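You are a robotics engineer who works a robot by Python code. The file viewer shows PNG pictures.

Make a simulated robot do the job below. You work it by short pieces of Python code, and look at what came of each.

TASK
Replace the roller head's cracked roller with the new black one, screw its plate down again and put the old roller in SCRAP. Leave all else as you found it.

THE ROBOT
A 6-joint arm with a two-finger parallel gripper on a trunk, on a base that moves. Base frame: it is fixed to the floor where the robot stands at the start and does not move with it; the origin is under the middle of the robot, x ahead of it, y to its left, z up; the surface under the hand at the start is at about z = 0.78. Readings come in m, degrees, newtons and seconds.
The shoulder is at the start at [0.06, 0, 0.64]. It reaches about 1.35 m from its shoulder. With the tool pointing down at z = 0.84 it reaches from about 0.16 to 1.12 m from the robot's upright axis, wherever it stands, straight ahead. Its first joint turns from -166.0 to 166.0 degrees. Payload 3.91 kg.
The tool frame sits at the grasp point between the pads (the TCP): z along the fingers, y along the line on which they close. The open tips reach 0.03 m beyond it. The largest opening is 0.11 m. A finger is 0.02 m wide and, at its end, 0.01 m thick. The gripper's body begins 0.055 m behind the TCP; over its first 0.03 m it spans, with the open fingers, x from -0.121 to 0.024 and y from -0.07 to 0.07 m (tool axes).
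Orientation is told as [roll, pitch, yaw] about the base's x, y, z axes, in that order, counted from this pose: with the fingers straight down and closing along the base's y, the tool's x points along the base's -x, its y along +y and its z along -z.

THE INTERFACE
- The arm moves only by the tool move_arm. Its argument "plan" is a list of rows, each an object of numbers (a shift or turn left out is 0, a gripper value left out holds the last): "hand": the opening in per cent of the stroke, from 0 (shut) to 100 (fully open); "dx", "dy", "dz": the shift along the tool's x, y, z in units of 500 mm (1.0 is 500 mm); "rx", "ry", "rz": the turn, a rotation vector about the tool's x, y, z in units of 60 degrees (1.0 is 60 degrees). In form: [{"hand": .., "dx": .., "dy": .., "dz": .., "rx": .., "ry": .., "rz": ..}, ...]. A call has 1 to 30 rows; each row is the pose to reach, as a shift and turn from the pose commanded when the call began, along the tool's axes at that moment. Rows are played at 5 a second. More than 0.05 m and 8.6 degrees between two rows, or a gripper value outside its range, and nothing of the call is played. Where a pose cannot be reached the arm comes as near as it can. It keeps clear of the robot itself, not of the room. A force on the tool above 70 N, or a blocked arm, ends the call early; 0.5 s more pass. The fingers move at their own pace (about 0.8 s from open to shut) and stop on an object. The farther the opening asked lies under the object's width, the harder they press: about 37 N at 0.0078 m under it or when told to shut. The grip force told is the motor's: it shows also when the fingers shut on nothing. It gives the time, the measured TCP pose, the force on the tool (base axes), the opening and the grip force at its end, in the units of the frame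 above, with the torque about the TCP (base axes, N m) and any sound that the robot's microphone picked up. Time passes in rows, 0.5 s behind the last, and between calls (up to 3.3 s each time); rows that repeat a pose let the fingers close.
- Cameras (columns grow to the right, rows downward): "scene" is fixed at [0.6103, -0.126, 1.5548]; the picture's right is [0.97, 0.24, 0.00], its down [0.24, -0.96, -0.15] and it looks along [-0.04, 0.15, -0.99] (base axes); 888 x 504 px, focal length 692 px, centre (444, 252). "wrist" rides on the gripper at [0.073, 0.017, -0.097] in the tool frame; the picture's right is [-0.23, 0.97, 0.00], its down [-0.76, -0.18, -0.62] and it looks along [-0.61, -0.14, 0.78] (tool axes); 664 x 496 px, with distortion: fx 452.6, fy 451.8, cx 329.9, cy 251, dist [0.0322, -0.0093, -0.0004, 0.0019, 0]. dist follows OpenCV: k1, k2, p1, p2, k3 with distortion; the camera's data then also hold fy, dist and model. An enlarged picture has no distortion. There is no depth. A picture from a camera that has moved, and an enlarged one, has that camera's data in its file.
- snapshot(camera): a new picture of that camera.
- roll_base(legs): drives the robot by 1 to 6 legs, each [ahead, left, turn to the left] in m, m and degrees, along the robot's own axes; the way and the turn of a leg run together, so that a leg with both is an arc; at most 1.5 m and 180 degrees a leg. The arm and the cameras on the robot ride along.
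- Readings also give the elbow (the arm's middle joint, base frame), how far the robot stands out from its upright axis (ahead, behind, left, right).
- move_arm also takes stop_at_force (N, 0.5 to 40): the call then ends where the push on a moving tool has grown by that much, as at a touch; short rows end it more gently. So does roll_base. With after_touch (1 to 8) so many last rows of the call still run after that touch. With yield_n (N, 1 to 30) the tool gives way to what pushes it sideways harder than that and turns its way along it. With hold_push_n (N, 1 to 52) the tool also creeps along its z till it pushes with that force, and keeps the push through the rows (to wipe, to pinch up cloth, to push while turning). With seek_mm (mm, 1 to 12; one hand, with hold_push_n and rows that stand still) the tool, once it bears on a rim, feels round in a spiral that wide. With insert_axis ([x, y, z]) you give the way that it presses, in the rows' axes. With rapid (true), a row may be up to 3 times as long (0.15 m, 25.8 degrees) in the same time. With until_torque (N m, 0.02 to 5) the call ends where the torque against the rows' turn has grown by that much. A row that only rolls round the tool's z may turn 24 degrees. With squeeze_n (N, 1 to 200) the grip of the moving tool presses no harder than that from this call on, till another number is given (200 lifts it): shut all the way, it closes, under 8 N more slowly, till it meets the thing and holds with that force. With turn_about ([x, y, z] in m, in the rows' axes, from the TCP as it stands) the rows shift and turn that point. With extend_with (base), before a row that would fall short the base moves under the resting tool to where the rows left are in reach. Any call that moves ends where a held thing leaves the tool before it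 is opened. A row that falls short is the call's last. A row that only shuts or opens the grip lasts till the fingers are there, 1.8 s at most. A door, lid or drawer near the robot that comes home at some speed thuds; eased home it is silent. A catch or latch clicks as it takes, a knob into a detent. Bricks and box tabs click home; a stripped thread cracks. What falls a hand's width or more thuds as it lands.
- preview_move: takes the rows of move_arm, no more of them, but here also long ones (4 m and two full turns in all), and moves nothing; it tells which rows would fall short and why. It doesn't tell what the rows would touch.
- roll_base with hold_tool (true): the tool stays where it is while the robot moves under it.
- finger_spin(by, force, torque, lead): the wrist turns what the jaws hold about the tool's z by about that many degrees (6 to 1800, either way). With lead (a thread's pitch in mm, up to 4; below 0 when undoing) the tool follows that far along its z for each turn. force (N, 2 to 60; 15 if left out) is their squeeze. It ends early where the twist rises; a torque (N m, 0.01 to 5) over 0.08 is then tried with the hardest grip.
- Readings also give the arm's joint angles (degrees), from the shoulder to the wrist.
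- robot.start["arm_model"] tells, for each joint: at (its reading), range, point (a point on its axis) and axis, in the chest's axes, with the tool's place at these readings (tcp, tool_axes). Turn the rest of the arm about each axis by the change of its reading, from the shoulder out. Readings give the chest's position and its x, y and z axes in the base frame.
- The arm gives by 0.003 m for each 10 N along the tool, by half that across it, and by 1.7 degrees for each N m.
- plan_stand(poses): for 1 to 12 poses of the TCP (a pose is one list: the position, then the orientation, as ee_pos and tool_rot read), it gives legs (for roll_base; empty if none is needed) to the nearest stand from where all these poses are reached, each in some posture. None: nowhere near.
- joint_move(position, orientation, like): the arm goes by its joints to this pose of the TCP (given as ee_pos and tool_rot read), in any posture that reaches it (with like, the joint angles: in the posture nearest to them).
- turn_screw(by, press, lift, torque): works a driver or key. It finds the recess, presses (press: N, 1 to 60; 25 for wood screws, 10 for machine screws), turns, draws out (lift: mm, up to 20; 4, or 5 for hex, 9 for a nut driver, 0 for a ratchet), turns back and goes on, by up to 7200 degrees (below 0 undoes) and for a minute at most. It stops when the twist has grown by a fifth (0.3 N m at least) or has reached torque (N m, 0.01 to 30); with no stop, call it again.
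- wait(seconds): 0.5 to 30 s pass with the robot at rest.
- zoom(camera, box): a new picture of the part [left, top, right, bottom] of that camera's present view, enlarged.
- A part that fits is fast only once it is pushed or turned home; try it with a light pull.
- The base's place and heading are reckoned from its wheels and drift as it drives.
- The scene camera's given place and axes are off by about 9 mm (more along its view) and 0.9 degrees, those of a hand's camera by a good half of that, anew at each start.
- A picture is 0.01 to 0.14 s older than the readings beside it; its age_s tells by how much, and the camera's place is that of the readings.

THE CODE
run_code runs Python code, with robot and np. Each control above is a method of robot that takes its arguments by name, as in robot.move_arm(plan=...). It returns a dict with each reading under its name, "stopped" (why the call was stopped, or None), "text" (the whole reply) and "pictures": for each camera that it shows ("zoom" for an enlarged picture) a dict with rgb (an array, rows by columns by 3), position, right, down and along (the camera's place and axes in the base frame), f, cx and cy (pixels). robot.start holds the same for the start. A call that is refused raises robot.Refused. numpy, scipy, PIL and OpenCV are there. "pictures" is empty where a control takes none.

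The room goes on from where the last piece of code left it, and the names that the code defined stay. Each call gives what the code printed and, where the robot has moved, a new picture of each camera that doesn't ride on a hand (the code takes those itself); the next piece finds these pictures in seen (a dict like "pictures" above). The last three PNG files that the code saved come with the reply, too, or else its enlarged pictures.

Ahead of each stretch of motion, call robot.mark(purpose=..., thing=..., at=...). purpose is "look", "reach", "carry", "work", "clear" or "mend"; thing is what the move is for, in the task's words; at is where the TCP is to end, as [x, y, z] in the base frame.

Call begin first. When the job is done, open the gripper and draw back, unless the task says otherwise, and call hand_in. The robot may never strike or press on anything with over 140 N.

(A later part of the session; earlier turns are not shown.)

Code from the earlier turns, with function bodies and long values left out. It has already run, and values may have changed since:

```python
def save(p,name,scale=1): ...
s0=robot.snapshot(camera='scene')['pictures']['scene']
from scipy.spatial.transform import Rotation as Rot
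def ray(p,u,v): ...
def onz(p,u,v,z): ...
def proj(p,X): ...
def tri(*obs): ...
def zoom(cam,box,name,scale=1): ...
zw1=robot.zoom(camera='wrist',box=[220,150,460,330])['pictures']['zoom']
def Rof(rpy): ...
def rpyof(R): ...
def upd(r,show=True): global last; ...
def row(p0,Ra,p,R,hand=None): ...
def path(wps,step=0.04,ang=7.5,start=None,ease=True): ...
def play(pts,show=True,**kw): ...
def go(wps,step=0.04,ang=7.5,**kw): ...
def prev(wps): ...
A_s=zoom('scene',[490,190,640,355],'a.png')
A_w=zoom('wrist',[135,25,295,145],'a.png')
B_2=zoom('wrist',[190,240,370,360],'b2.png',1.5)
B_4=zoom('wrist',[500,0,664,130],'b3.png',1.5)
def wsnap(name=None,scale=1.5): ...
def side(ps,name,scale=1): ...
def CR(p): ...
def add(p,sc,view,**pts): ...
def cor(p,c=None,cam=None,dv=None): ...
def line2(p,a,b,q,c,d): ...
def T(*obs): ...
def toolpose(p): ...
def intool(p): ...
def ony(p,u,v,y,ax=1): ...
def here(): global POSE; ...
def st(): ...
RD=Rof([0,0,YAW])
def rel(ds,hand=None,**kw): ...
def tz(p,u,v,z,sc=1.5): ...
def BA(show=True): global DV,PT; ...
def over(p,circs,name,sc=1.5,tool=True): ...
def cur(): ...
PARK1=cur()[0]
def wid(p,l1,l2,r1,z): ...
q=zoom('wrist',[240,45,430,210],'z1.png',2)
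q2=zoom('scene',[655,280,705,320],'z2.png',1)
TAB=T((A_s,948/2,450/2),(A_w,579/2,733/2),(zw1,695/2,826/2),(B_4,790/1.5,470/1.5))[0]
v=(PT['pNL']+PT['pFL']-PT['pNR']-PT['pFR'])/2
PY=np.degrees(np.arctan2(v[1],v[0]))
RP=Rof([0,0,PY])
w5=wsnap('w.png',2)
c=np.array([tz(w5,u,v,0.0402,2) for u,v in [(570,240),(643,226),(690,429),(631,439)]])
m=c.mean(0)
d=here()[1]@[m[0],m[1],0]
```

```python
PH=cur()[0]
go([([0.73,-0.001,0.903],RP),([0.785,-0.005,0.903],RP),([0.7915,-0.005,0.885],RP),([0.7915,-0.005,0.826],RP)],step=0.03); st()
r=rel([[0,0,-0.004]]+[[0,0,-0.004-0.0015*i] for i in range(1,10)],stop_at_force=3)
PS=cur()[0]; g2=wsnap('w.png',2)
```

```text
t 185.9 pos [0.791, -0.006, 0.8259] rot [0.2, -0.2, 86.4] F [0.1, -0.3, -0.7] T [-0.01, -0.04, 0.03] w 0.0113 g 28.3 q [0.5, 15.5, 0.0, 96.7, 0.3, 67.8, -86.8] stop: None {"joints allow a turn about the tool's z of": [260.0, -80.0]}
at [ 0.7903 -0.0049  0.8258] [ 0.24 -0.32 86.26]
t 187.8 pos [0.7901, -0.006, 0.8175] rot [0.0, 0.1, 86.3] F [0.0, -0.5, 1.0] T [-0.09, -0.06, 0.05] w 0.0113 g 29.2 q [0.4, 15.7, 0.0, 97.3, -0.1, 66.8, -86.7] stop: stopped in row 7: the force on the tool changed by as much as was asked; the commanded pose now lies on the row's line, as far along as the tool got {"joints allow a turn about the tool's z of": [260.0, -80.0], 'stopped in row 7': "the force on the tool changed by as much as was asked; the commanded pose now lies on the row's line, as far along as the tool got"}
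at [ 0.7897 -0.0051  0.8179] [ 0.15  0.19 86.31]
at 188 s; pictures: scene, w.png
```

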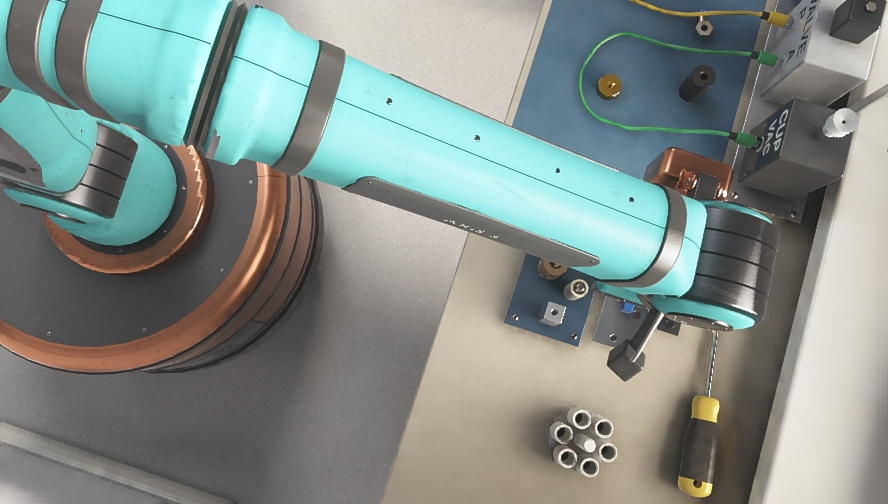

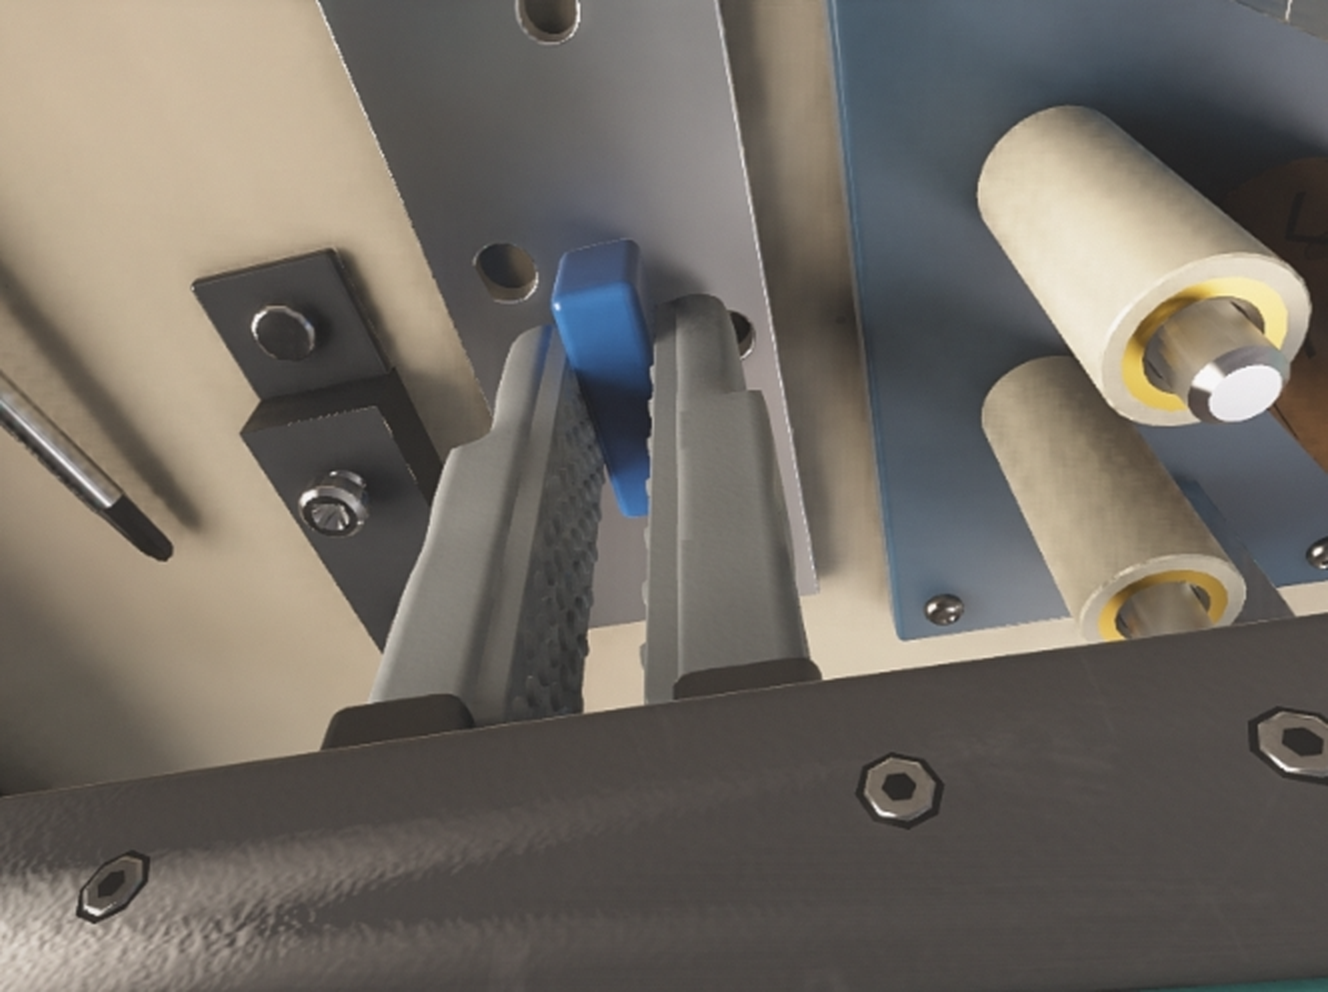

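```python
cB=cor(B_2)
for n,(u,v) in dict(corner=(80,580),wall2=(280,540),wall3=(750,442),side=(0,478),baseA=(190,277),baseB=(595,178)).items(): print(n,onz(cB,u/1.5,v/1.5,0.781))
for z in (0.80,0.81): print([onz(cB,u/1.5,v/1.5,z) for u,v in [(162,346),(602,238),(712,460),(305,549)]])
print('sill end',onz(cB,757/1.5,495/1.5,0.837),onz(cB,757/1.5,412/1.5,0.806))
print('body',[onz(cor(s0),u,v,0.965) for u,v in [(533,357),(597,377),(748,305),(733,385)]],'wrist',onz(cor(s0),703,270,1.108))
robot.mark(purpose='clear',thing="roller head's plate",at=list(PS+[0,0,0.03]))
r=rel([[0,0,0],[0,0,0],[0,0,0.004],[0,0,0.03]],hand=0.036,squeeze_n=20)
robot.mark(purpose='reach',thing='cracked roller',at=[0.6997,0.0005,0.848])
go([([0.785,-0.005,0.895],Rof([0,0,75])),([0.72,0,0.91],Rof([0,0,12])),([0.6997,0.0005,0.90],RD),([0.6997,0.0005,0.885],RD)],ang=8.3); st()
w6=wsnap('w.png',2)
```

```text
corner [ 0.9564 -0.5766  0.781 ]
wall2 [ 0.9611 -0.5142  0.781 ]
wall3 [ 0.97   -0.3746  0.781 ]
side [ 0.9107 -0.5749  0.781 ]
baseA [ 0.8614 -0.4876  0.781 ]
baseB [ 0.8669 -0.3763  0.781 ]
[array([ 0.8655, -0.494 ,  0.8   ]), array([ 0.8705, -0.3747,  0.8   ]), array([ 0.9538, -0.3789,  0.8   ]), array([ 0.9481, -0.4964,  0.8   ])]
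[array([ 0.8574, -0.4872,  0.81  ]), array([ 0.8622, -0.3706,  0.81  ]), array([ 0.9438, -0.3746,  0.81  ]), array([ 0.9381, -0.4895,  0.81  ])]
sill end [ 0.9321 -0.3575  0.837 ] [ 0.9351 -0.3589  0.806 ]
body [array([ 0.6838, -0.1024,  0.965 ]), array([ 0.738 , -0.1049,  0.965 ]), array([ 0.8458, -0.0163,  0.965 ]), array([ 0.8462, -0.0833,  0.965 ])] wrist [ 0.7571 -0.0277  1.108 ]
t 189.3 pos [0.7913, -0.0059, 0.8467] rot [0.1, 0.1, 86.3] F [0.5, 0.2, -0.3] T [0.0, 0.02, 0.0] w 0.0363 g 0.0 q [0.4, 15.0, 0.0, 95.2, -0.1, 69.7, -86.7] stop: None {"joints allow a turn about the tool's z of": [260.0, -80.0]}
at [ 0.7913 -0.0058  0.8462] [ 0.09  0.07 86.25]
t 192.5 pos [0.6976, -0.0003, 0.8865] rot [0.2, 0.0, -3.5] F [-0.1, 0.2, -0.4] T [0.02, -0.02, 0.02] w 0.0363 g 0.1 q [0.1, 5.3, 0.0, 103.4, 0.2, 71.0, 3.3] stop: None {"joints allow a turn about the tool's z of": [170.0, -170.0]}
at [ 0.699  -0.0017  0.8862] [ 0.25 -0.07 -3.48]
at 192 s; pictures: scene, w.png
```

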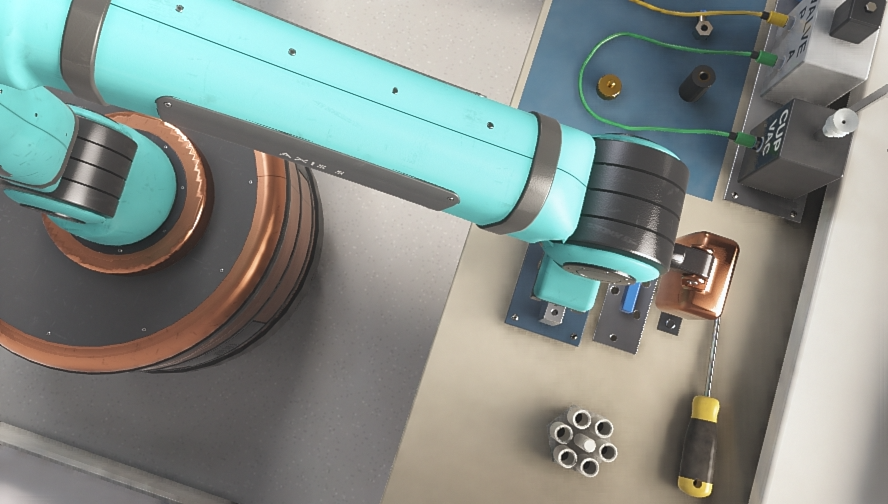

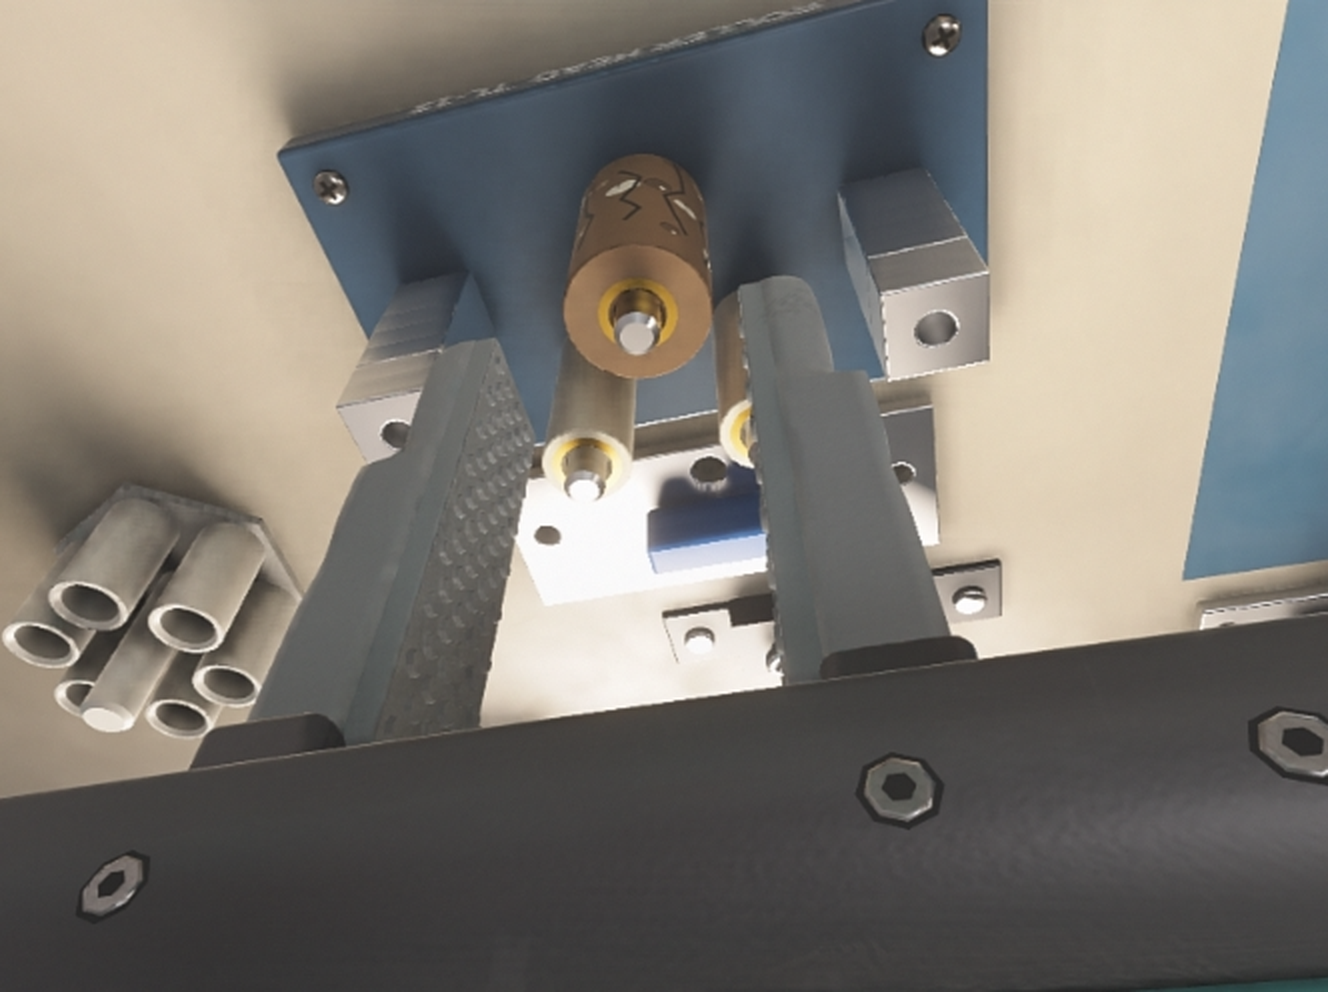

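```python
t,R=cur(); pn=tz(w6,636,336,t[2]-0.8453,2); print('pin',pn)
rt_=ony(cor(intool(w6)),638/2,311/2,pn[0],0); print('roller top',rt_,t[2]-rt_[2], np.linalg.norm(tz(w6,564,311,rt_[2],2)-tz(w6,712,311,rt_[2],2)))
print('post hole',onz(cor(w6),936/2,328/2,0.8413))
d=R@[pn[0],pn[1],0]; dz=0.846-t[2]
r=rel([[d[0],d[1],dz*0.4],[d[0],d[1],dz*0.8],[d[0],d[1],dz],[d[0],d[1],dz],[d[0],d[1],dz,0.0],[d[0],d[1],dz,0.0]],squeeze_n=20)
RG=cur()[0]; r0=zoom('wrist',[220,60,440,260],'z0.png',1.5)
robot.mark(purpose='carry',thing='cracked roller',at=[0.889,-0.43,0.84])
r=rel([[0,0,0.01],[0,0,0.03],[0,0,0.05],[0,0,0.062]],stop_at_force=10)
r1=zoom('wrist',[220,30,440,230],'z1.png',1.5); w7=wsnap('w.png',1.5)
```

```text
pin [-0.001   0.0001  0.0411]
roller top [-0.001   0.0003  0.0497] 0.8366192880157864 0.02592173087482979
post hole [0.7154 0.0474 0.8413]
t 194.6 pos [0.6992, 0.0007, 0.8469] rot [0.1, 0.1, -3.5] F [-1.2, 0.5, 1.5] T [0.02, 0.05, 0.0] w 0.0246 g 18.2 q [0.1, 6.6, 0.0, 106.3, 0.2, 66.9, 3.2] stop: None {'mean force': [-0.02, -0.02, 0.03], "joints allow a turn about the tool's z of": [170.0, -170.0]}
at [ 0.6997 -0.      0.8452] [ 0.19  0.1  -3.45]
t 197.6 pos [0.7008, -0.0007, 0.9052] rot [0.1, 0.1, -3.5] F [0.3, 0.5, -1.0] T [-0.01, -0.02, -0.01] w 0.0246 g 18.1 q [0.1, 5.1, 0.0, 101.5, 0.2, 73.2, 3.2] stop: None {"joints allow a turn about the tool's z of": [170.0, -170.0]}
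at [ 0.6999 -0.0015  0.9062] [ 0.17 -0.02 -3.5 ]
at 198 s; pictures: scene, z0.png, z1.png, w.png
```

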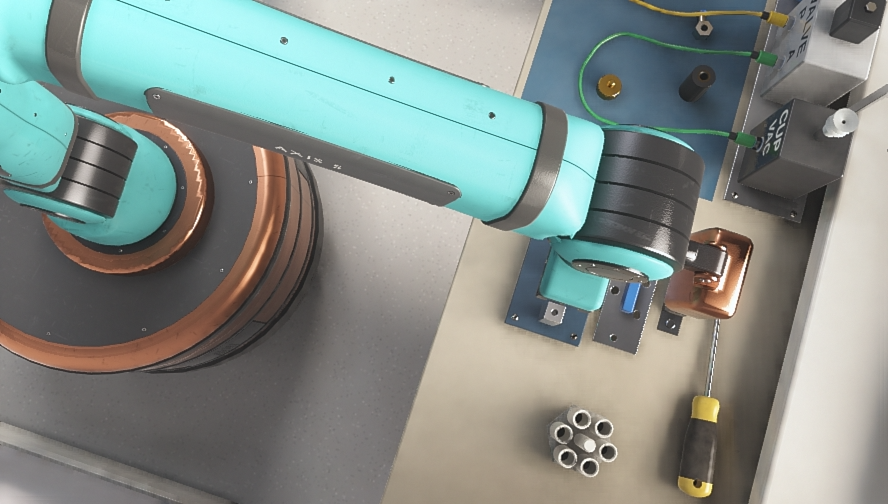

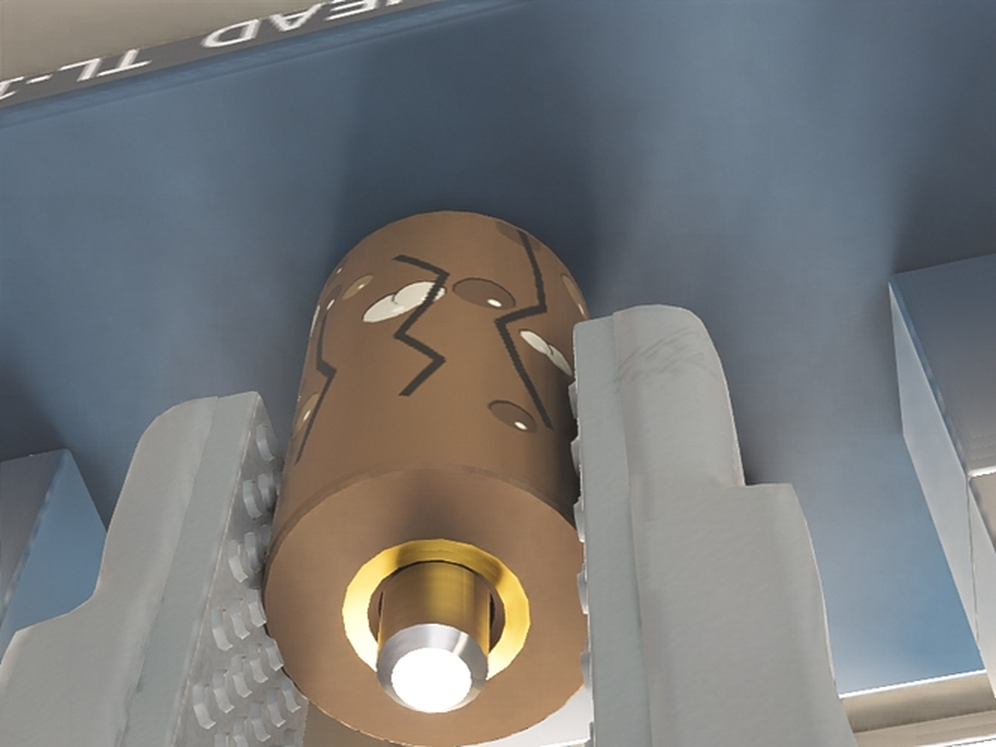

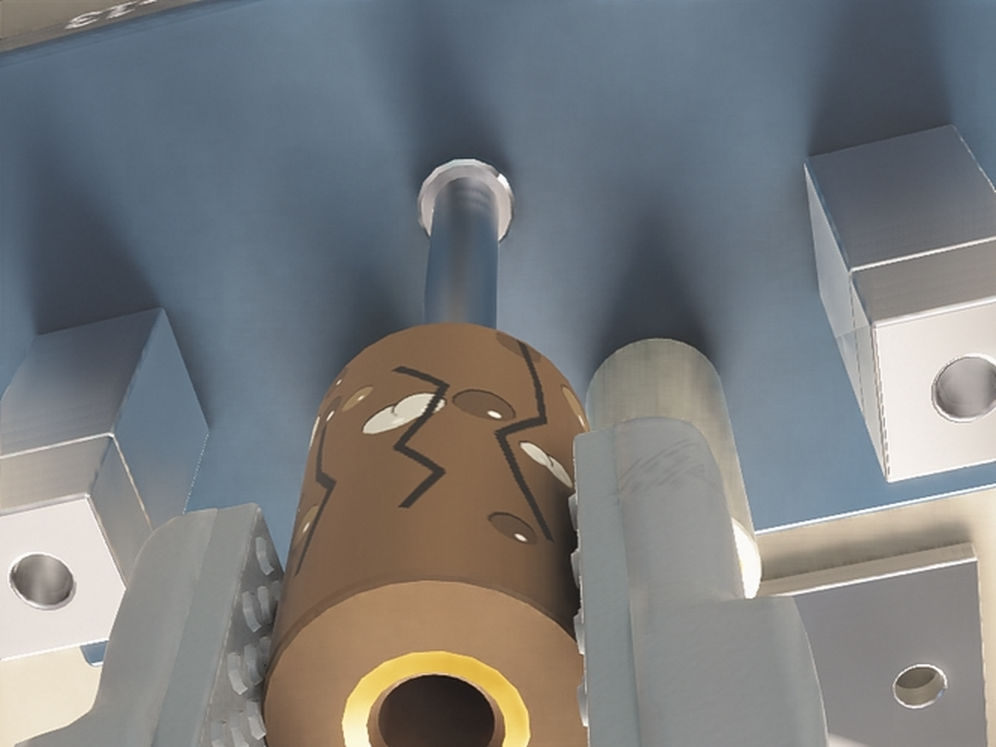

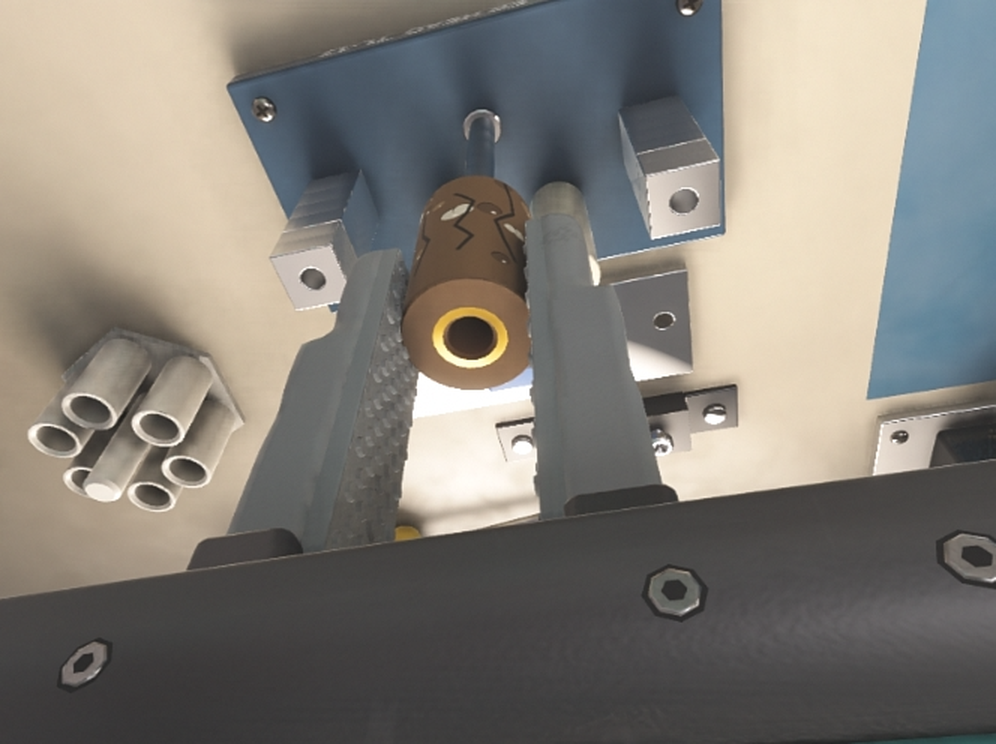

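```python
Ry=lambda a:Rot.from_euler('y',a,degrees=True).as_matrix()
RS=Ry(-12)@RP; print(RS[:,2])
prev([([0.88,-0.43,0.90],RS),([0.896,-0.43,0.835],RS)])
robot.mark(purpose='carry',thing='cracked roller',at=[0.896,-0.43,0.838])
go([([0.705,-0.03,0.93],Rof([0,0,5])),([0.80,-0.33,0.93],Ry(-8)@Rof([0,0,78])),([0.875,-0.42,0.915],RS),([0.89,-0.43,0.885],RS)],ang=8.3); st()
w8=wsnap('w.png',2)
```

```text
[ 0.2079  0.     -0.9781]
every row is in reach
t 201.1 pos [0.8902, -0.4301, 0.8853] rot [-12.0, -0.9, 86.7] F [0.1, 0.0, 0.6] T [-0.02, 0.0, 0.03] w 0.0246 g 18.0 q [28.7, 30.9, 0.0, 67.3, 6.3, 71.1, -116.8] stop: None {"joints allow a turn about the tool's z of": [290.0, -50.0]}
at [ 0.8912 -0.4306  0.8856] [-11.86  -0.89  86.63]
at 201 s; pictures: scene, w.png
```

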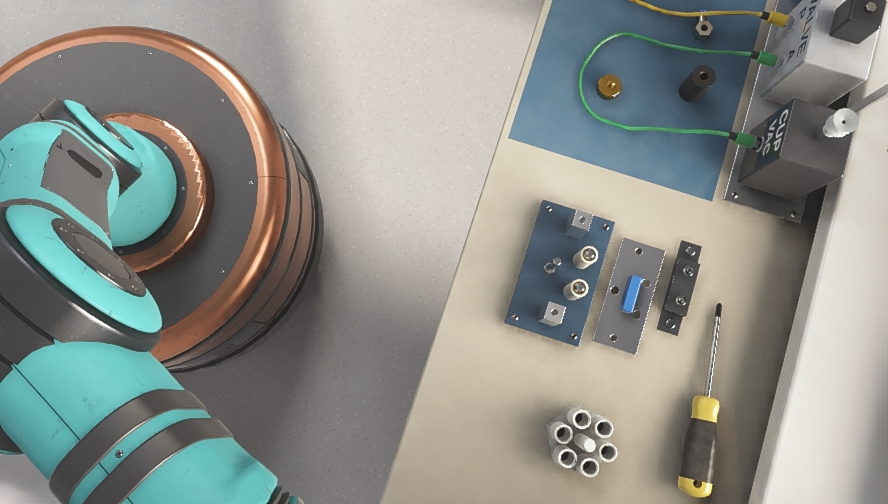

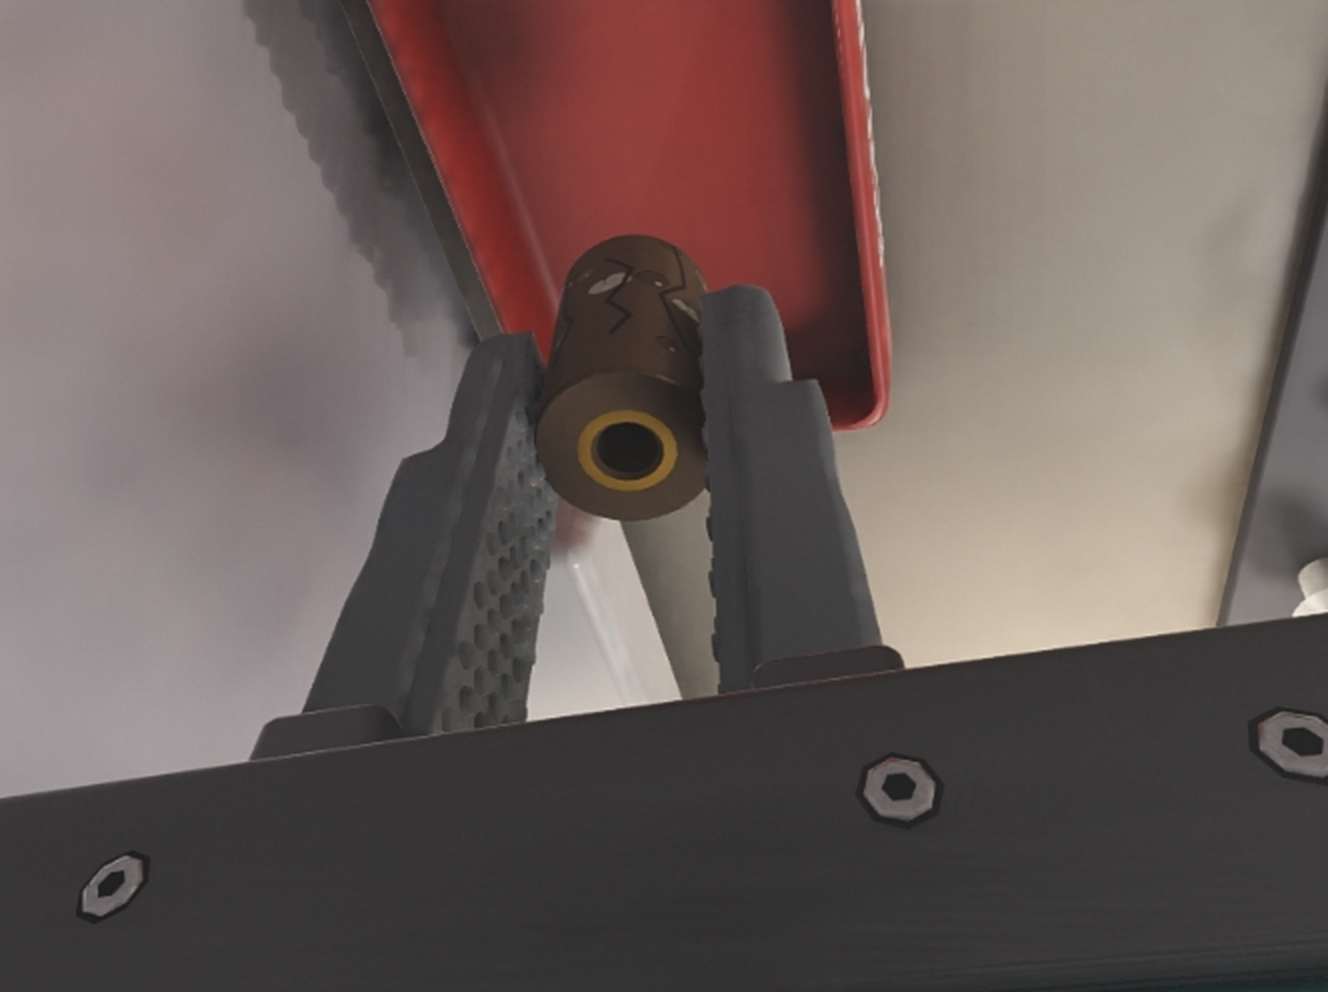

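```python
print(T((w8,880/2,428/2),(B_2,598/1.5,244/1.5)), onz(cor(w8),400/2,140/2,0.781))
S_open=zoom('scene',[500,195,720,360],'z0.png',2)
r=rel([[0.005,0,-0.02],[0.005,0,-0.036]])
r=rel([[0,0,-0.004]]+[[0,0,-0.004-0.002*i] for i in range(1,9)],stop_at_force=2.5)
w8=wsnap('w.png',1)
```

```text
(array([ 0.8681, -0.3744,  0.8048]), [0.0001, 0.0001]) [ 0.9657 -0.4522  0.781 ]
t 202.0 pos [0.897, -0.4285, 0.8494] rot [-12.0, -0.9, 86.7] F [-0.6, 0.1, -0.2] T [0.02, -0.04, -0.01] w 0.0246 g 18.3 q [28.5, 31.7, 0.0, 69.7, 6.3, 67.9, -117.0] stop: None {"joints allow a turn about the tool's z of": [290.0, -50.0]}
at [ 0.8951 -0.4301  0.8501] [-11.88  -0.86  86.75]
t 204.2 pos [0.8958, -0.4284, 0.8393] rot [-12.0, -0.9, 86.7] F [0.3, 0.7, 0.4] T [0.02, -0.02, 0.0] w 0.0246 g 18.3 q [28.4, 31.9, 0.0, 70.8, 6.4, 66.6, -117.1] stop: stopped in row 8: the force on the tool changed by as much as was asked; the commanded pose now lies on the row's line, as far along as the tool got {"joints allow a turn about the tool's z of": [290.0, -50.0], 'stopped in row 8': "the force on the tool changed by as much as was asked; the commanded pose now lies on the row's line, as far along as the tool got"}
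at [ 0.8953 -0.4292  0.8375] [-11.93  -0.93  86.75]
at 204 s; pictures: scene, z0.png, w.png
```

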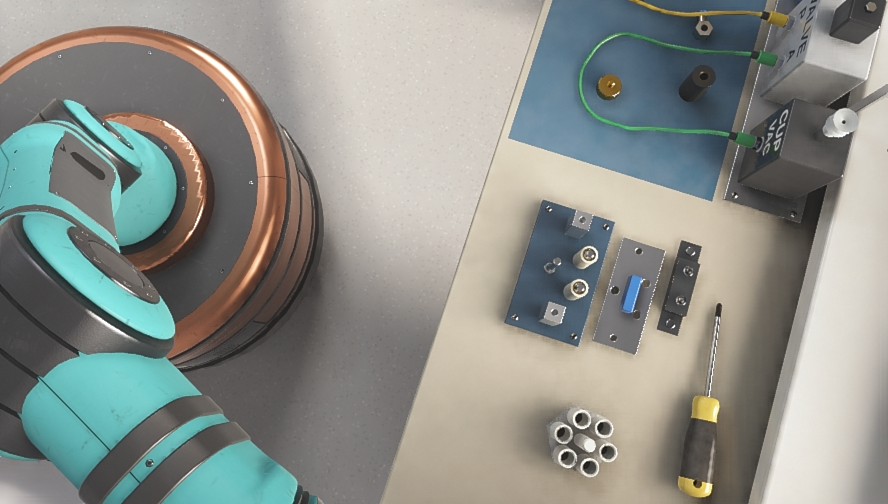

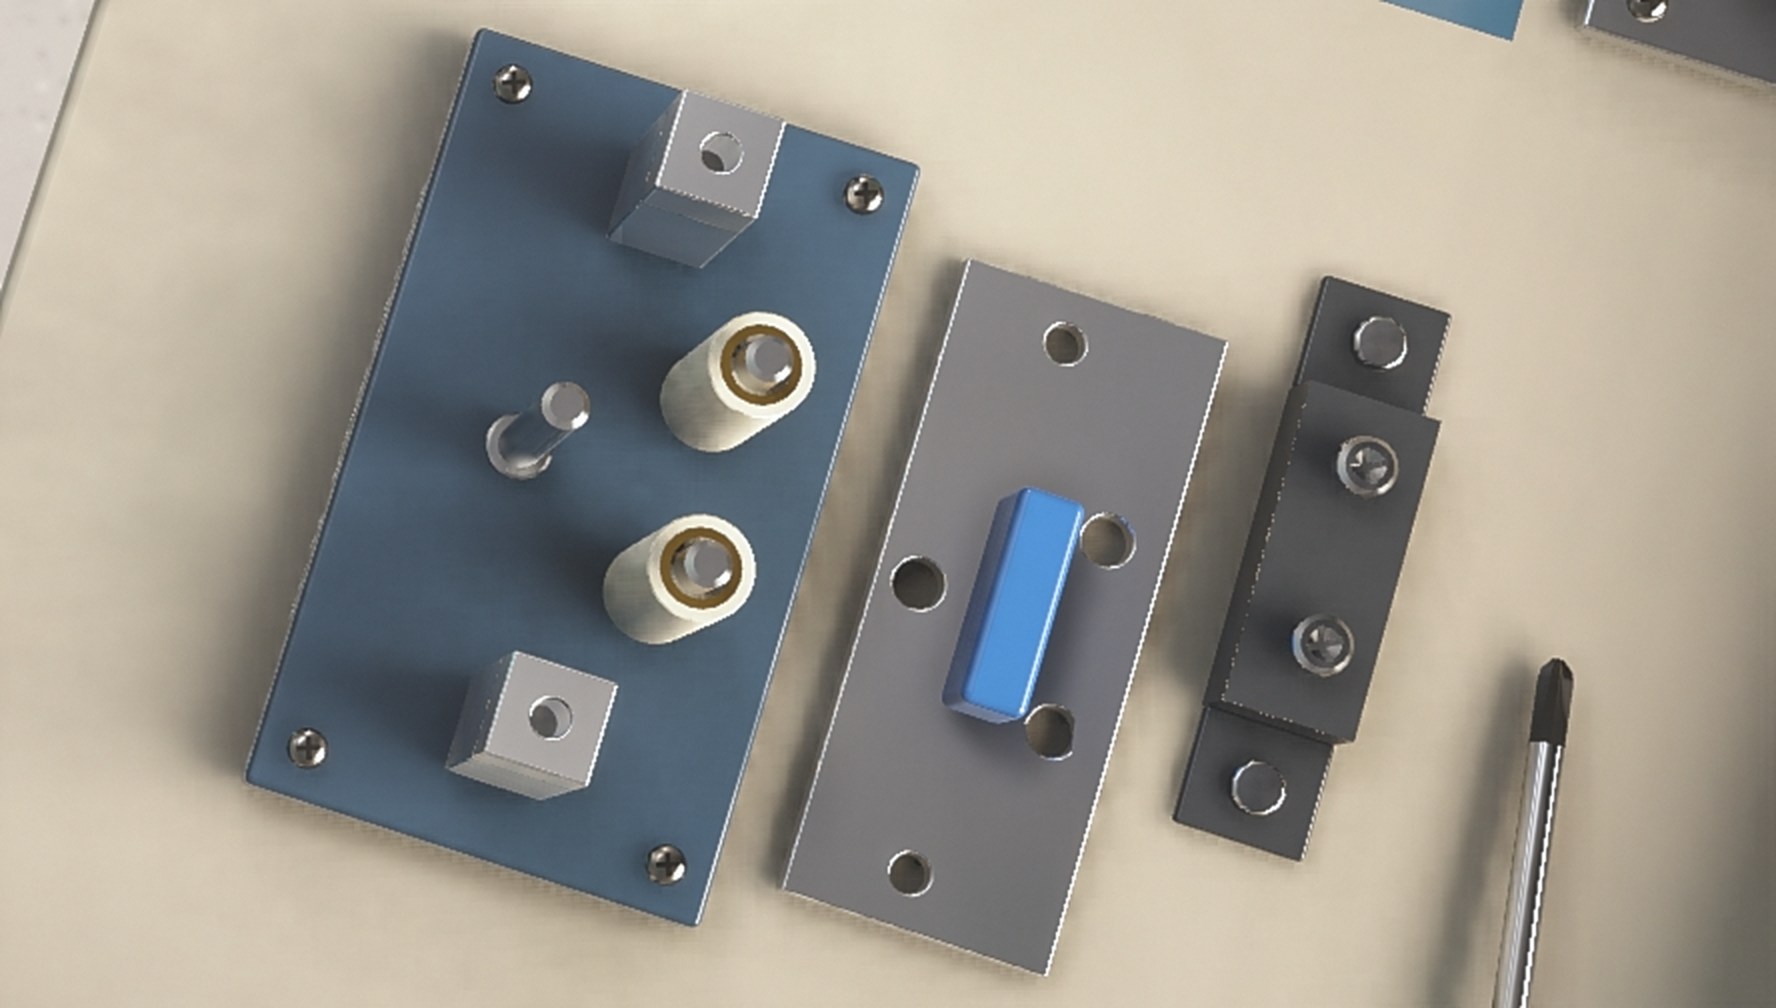

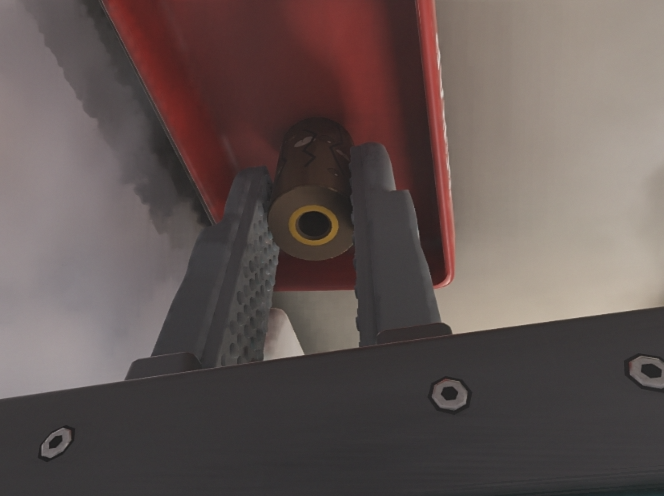

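```python
robot.mark(purpose='clear',thing='cracked roller',at=[0.893,-0.43,0.888])
r=rel([[0,0,0],[0.001,0,0.001],[0.002,0,0.008],[0.002,0,0.018],[0.001,0,0.03],[-0.003,0,0.05]],hand=0.039)
w9=wsnap('w0.png',1)
N=PT['newtop']
robot.mark(purpose='reach',thing='new black roller',at=[N[0],N[1],0.833])
go([([0.86,-0.40,0.93],Ry(-10)@RP),([0.80,-0.15,0.95],RP),([0.795,0.17,0.94],RP),([N[0]-0.002,N[1]-0.005,0.91],RP),([N[0],N[1],0.872],RP)],step=0.045); st()
w10=wsnap('w.png',2)
```

```text
t 206.1 pos [0.8945, -0.4284, 0.8872] rot [-11.9, -1.0, 86.7] F [0.6, -0.1, -0.6] T [0.01, 0.0, 0.0] w 0.0386 g 0.1 q [28.5, 31.1, 0.0, 66.9, 6.3, 71.3, -116.6] stop: None {"joints allow a turn about the tool's z of": [280.0, -50.0]}
at [ 0.8944 -0.427   0.8863] [-11.89  -1.01  86.83]
t 210.9 pos [0.8064, 0.2425, 0.8683] rot [-0.1, 0.3, 86.6] F [0.0, -0.1, 0.2] T [0.02, 0.01, 0.02] w 0.0386 g 0.0 q [-18.0, 19.4, 0.0, 86.6, -0.4, 73.7, -68.5] stop: None {"joints allow a turn about the tool's z of": [240.0, -100.0]}
at [0.8074 0.2403 0.8683] [-0.21  0.35 86.53]
at 211 s; pictures: scene, w0.png, w.png
```

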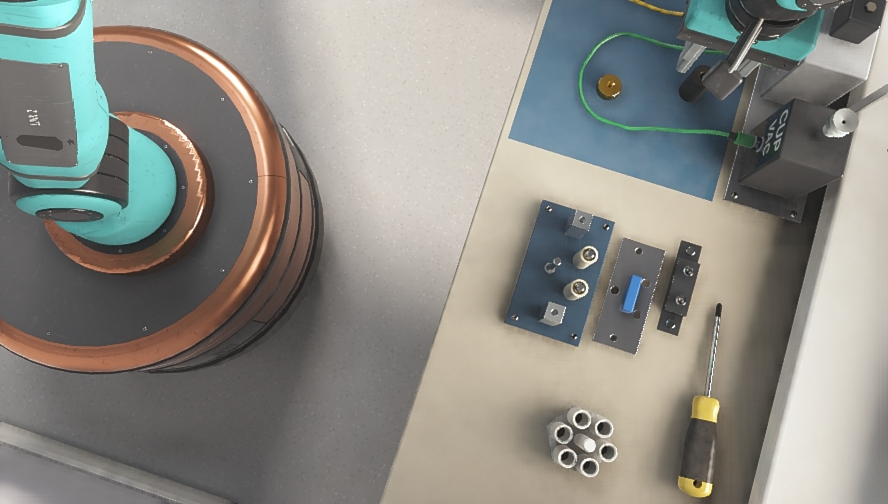

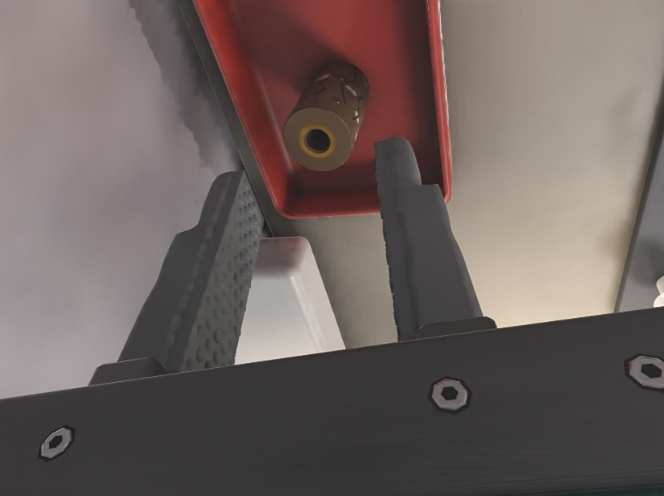

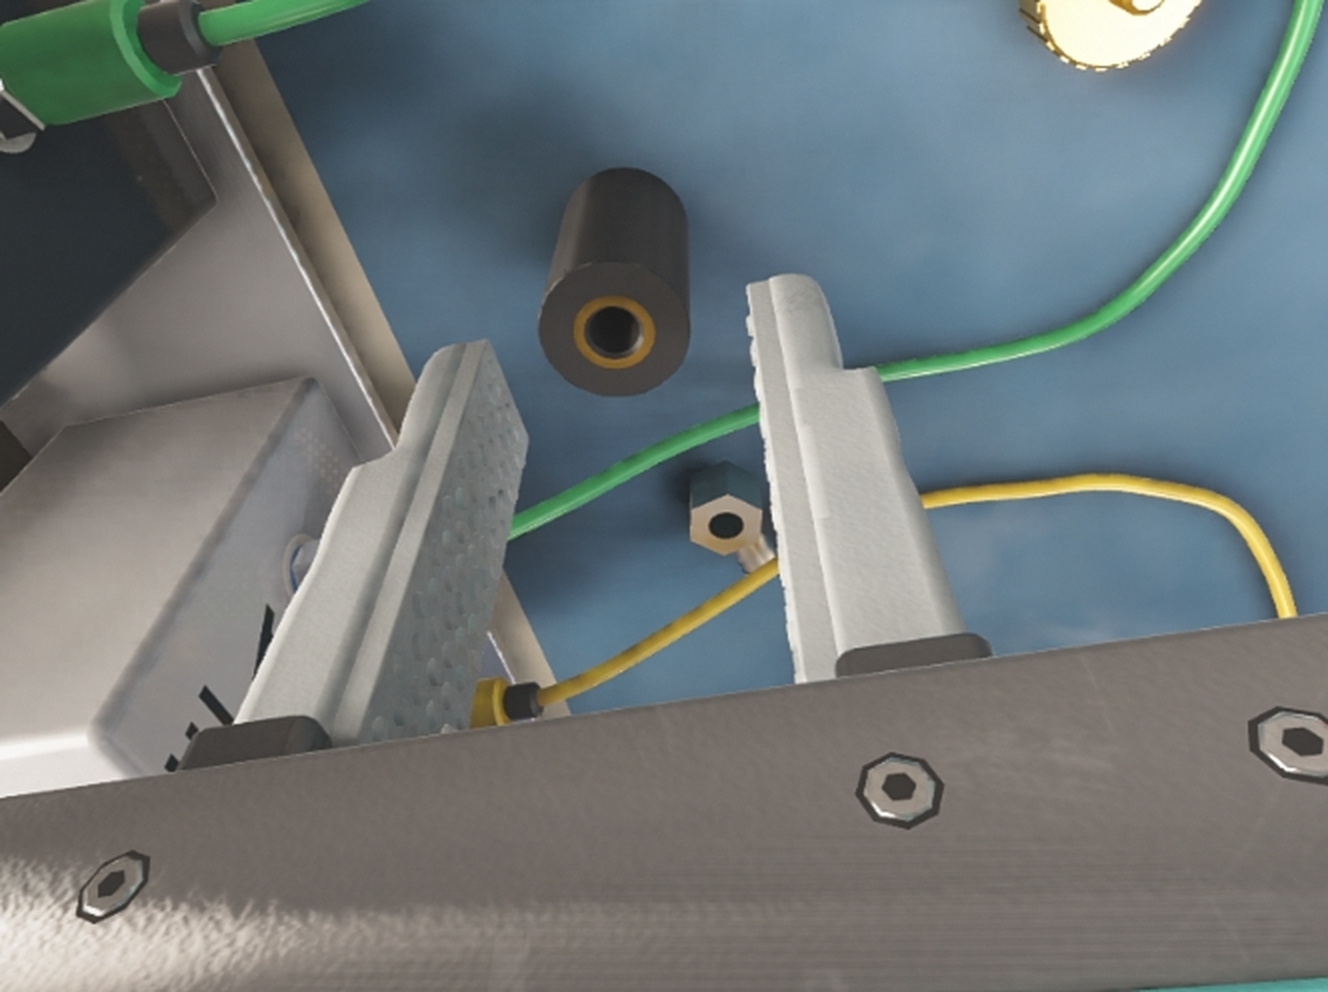

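```python
t,R=cur(); n_=tz(w10,615,331,t[2]-0.8236,2); print(n_,np.linalg.norm(tz(w10,539,331,n_[2],2)-tz(w10,691,331,n_[2],2)))
d=R@[n_[0],n_[1],n_[2]-0.0095]; print(d)
r=rel([[d[0],d[1],d[2]*0.35],[d[0],d[1],d[2]*0.8],list(d),list(d),list(d)+[0.0],list(d)+[0.0]],squeeze_n=25)
n0=zoom('wrist',[220,60,440,260],'z0.png',1.5)
if 0.022<r['gripper_width']<0.027:
    robot.mark(purpose='carry',thing='new black roller',at=[0.6997,0.0,0.846])
    t,R=cur()
    go([(t+[0,0,0.04],RP),([0.79,0.22,0.92],Rof([0,0,80])),([0.705,0.02,0.93],Rof([0,0,5])),([0.6997,0.0,0.92],RD),([0.6997,0.0,0.905],RD)],ang=8.3); st()
    n1=zoom('wrist',[220,30,440,230],'z1.png',1.5); w11=wsnap('w.png',1.5)
```

```text
[-0.0012 -0.0038  0.0447] 0.026118989783883537
[ 0.0039  0.0007 -0.0352]
t 212.9 pos [0.81, 0.2422, 0.8336] rot [-0.2, 0.5, 86.6] F [-0.2, -0.6, 1.3] T [-0.02, -0.02, 0.0] w 0.0253 g 21.8 q [-18.0, 20.6, 0.0, 88.5, -0.5, 70.8, -68.4] stop: None {'mean force': [-0.14, -0.18, 0.23], "joints allow a turn about the tool's z of": [240.0, -100.0]}
at [0.81   0.2416 0.8347] [-0.07  0.46 86.53]
t 217.1 pos [0.7011, -0.0001, 0.9049] rot [0.0, -0.1, -3.3] F [-0.9, 0.1, -0.3] T [0.04, 0.02, -0.01] w 0.0253 g 21.9 q [0.0, 5.3, 0.0, 101.6, 0.0, 72.9, 3.3] stop: None {"joints allow a turn about the tool's z of": [170.0, -170.0]}
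at [0.7014 0.0005 0.9035] [-0.05 -0.05 -3.3 ]
at 217 s; pictures: scene, z0.png, z1.png, w.png
```

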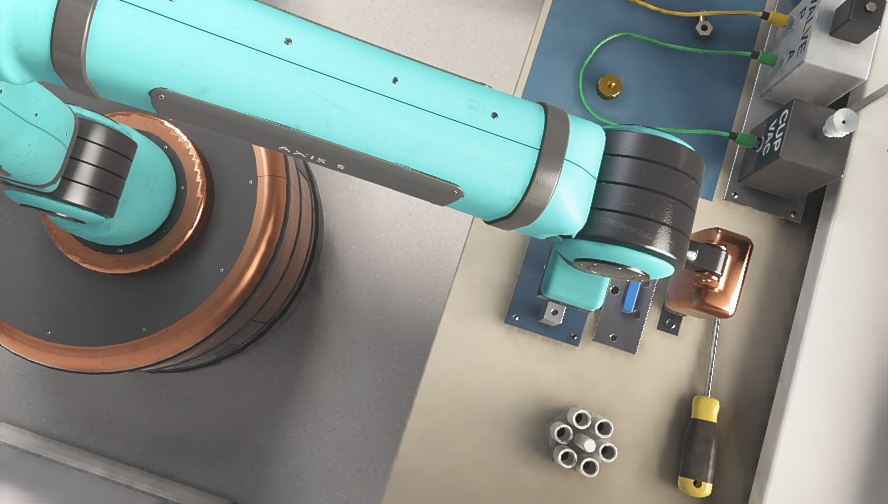

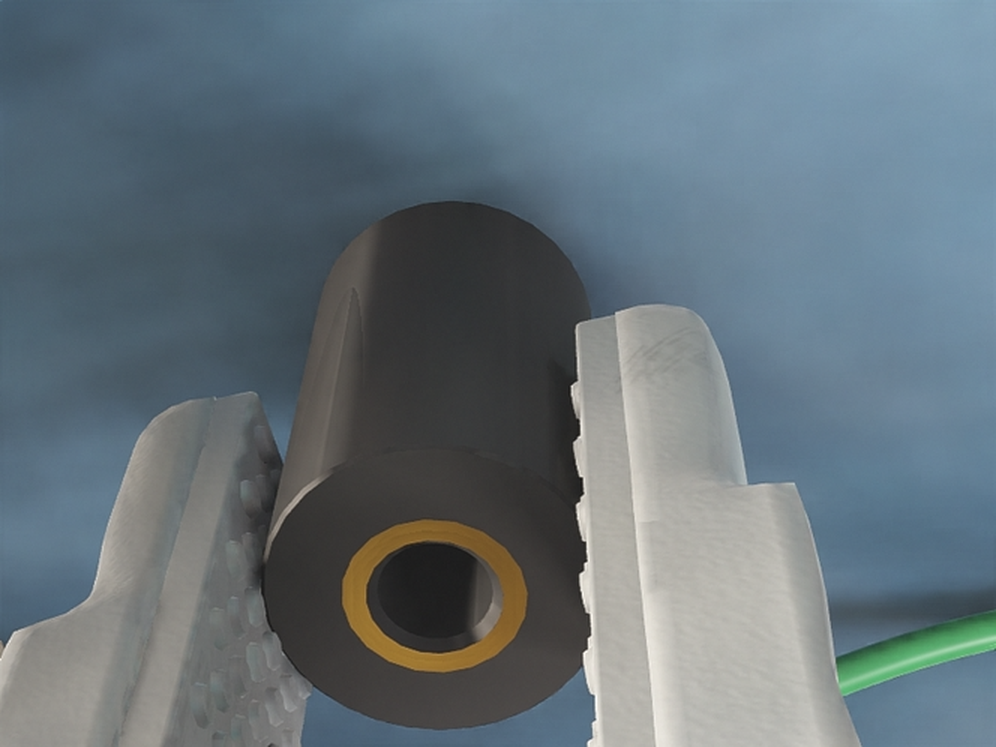

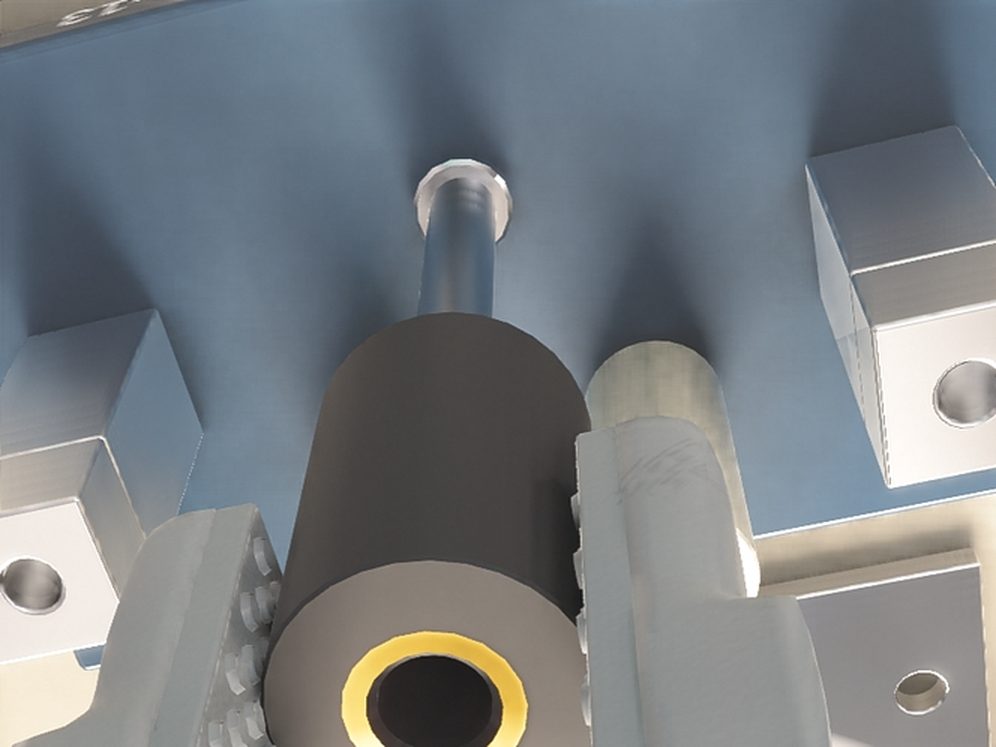

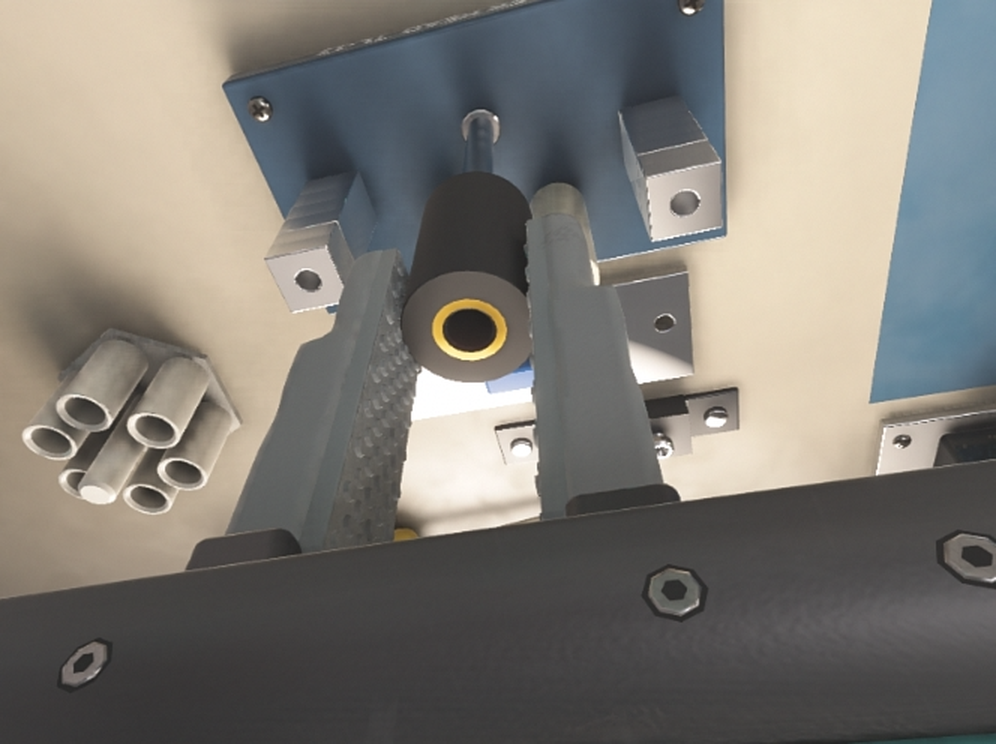

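```python
from scipy.optimize import brentq
def posts(p,a,b):
    z=brentq(lambda z:np.linalg.norm(tz(p,*a,z)-tz(p,*b,z))-0.0998,0.02,0.15); return (tz(p,*a,z)+tz(p,*b,z))/2
m0=posts(r1,(42,580),(967,388)); m1=posts(n1,(32,586),(968,393)); print(m0,m1)
off=RD.T@(PT['pin']-(PT['sL']+PT['sR'])/2); print('pin off',off,'pin now',m1+off,'pin ref',m0+off)
print('old',tz(r0,436,613,0.0095),'new',tz(n0,434,593,0.0105), 'bottom edge', tz(r0,452,210,0.0515),tz(n0,452,201,0.0525))
```

```text
[-0.0123 -0.      0.0664] [-0.0116 -0.0003  0.0642]
pin off [0.013  0.     0.0038] pin now [ 0.0013 -0.0003  0.0679] pin ref [0.0007 0.     0.0702]
old [-0.0015 -0.0003  0.0095] new [-0.0004 -0.0002  0.0105] bottom edge [0.0121 0.003  0.0515] [0.0125 0.0031 0.0525]
at 217 s; pictures: none, as the robot has not moved
```

```python
x,y=-0.0011,0.0
r=rel([[x,y,-z] for z in (0.003,0.005,0.007,0.009,0.011,0.014,0.03,0.052,0.054,0.0555,0.057,0.0585,0.06,0.061,0.062)],stop_at_force=5)
n2=zoom('wrist',[220,60,440,260],'z1.png',1.5)
```

```text
t 218.8 pos [0.7007, -0.0004, 0.898] rot [0.0, 0.3, -3.3] F [-3.4, -0.7, 0.5] T [-0.01, 0.14, 0.02] w 0.0253 g 21.7 q [0.0, 5.5, 0.0, 102.1, 0.0, 72.6, 3.3] stop: stopped in row 6: the force on the tool changed by as much as was asked; the commanded pose now lies on the row's line, as far along as the tool got {"joints allow a turn about the tool's z of": [170.0, -170.0], 'stopped in row 6': "the force on the tool changed by as much as was asked; the commanded pose now lies on the row's line, as far along as the tool got"}
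at [ 0.7001 -0.0006  0.8974] [ 0.02  0.34 -3.42]
at 219 s; pictures: scene, z1.png
```

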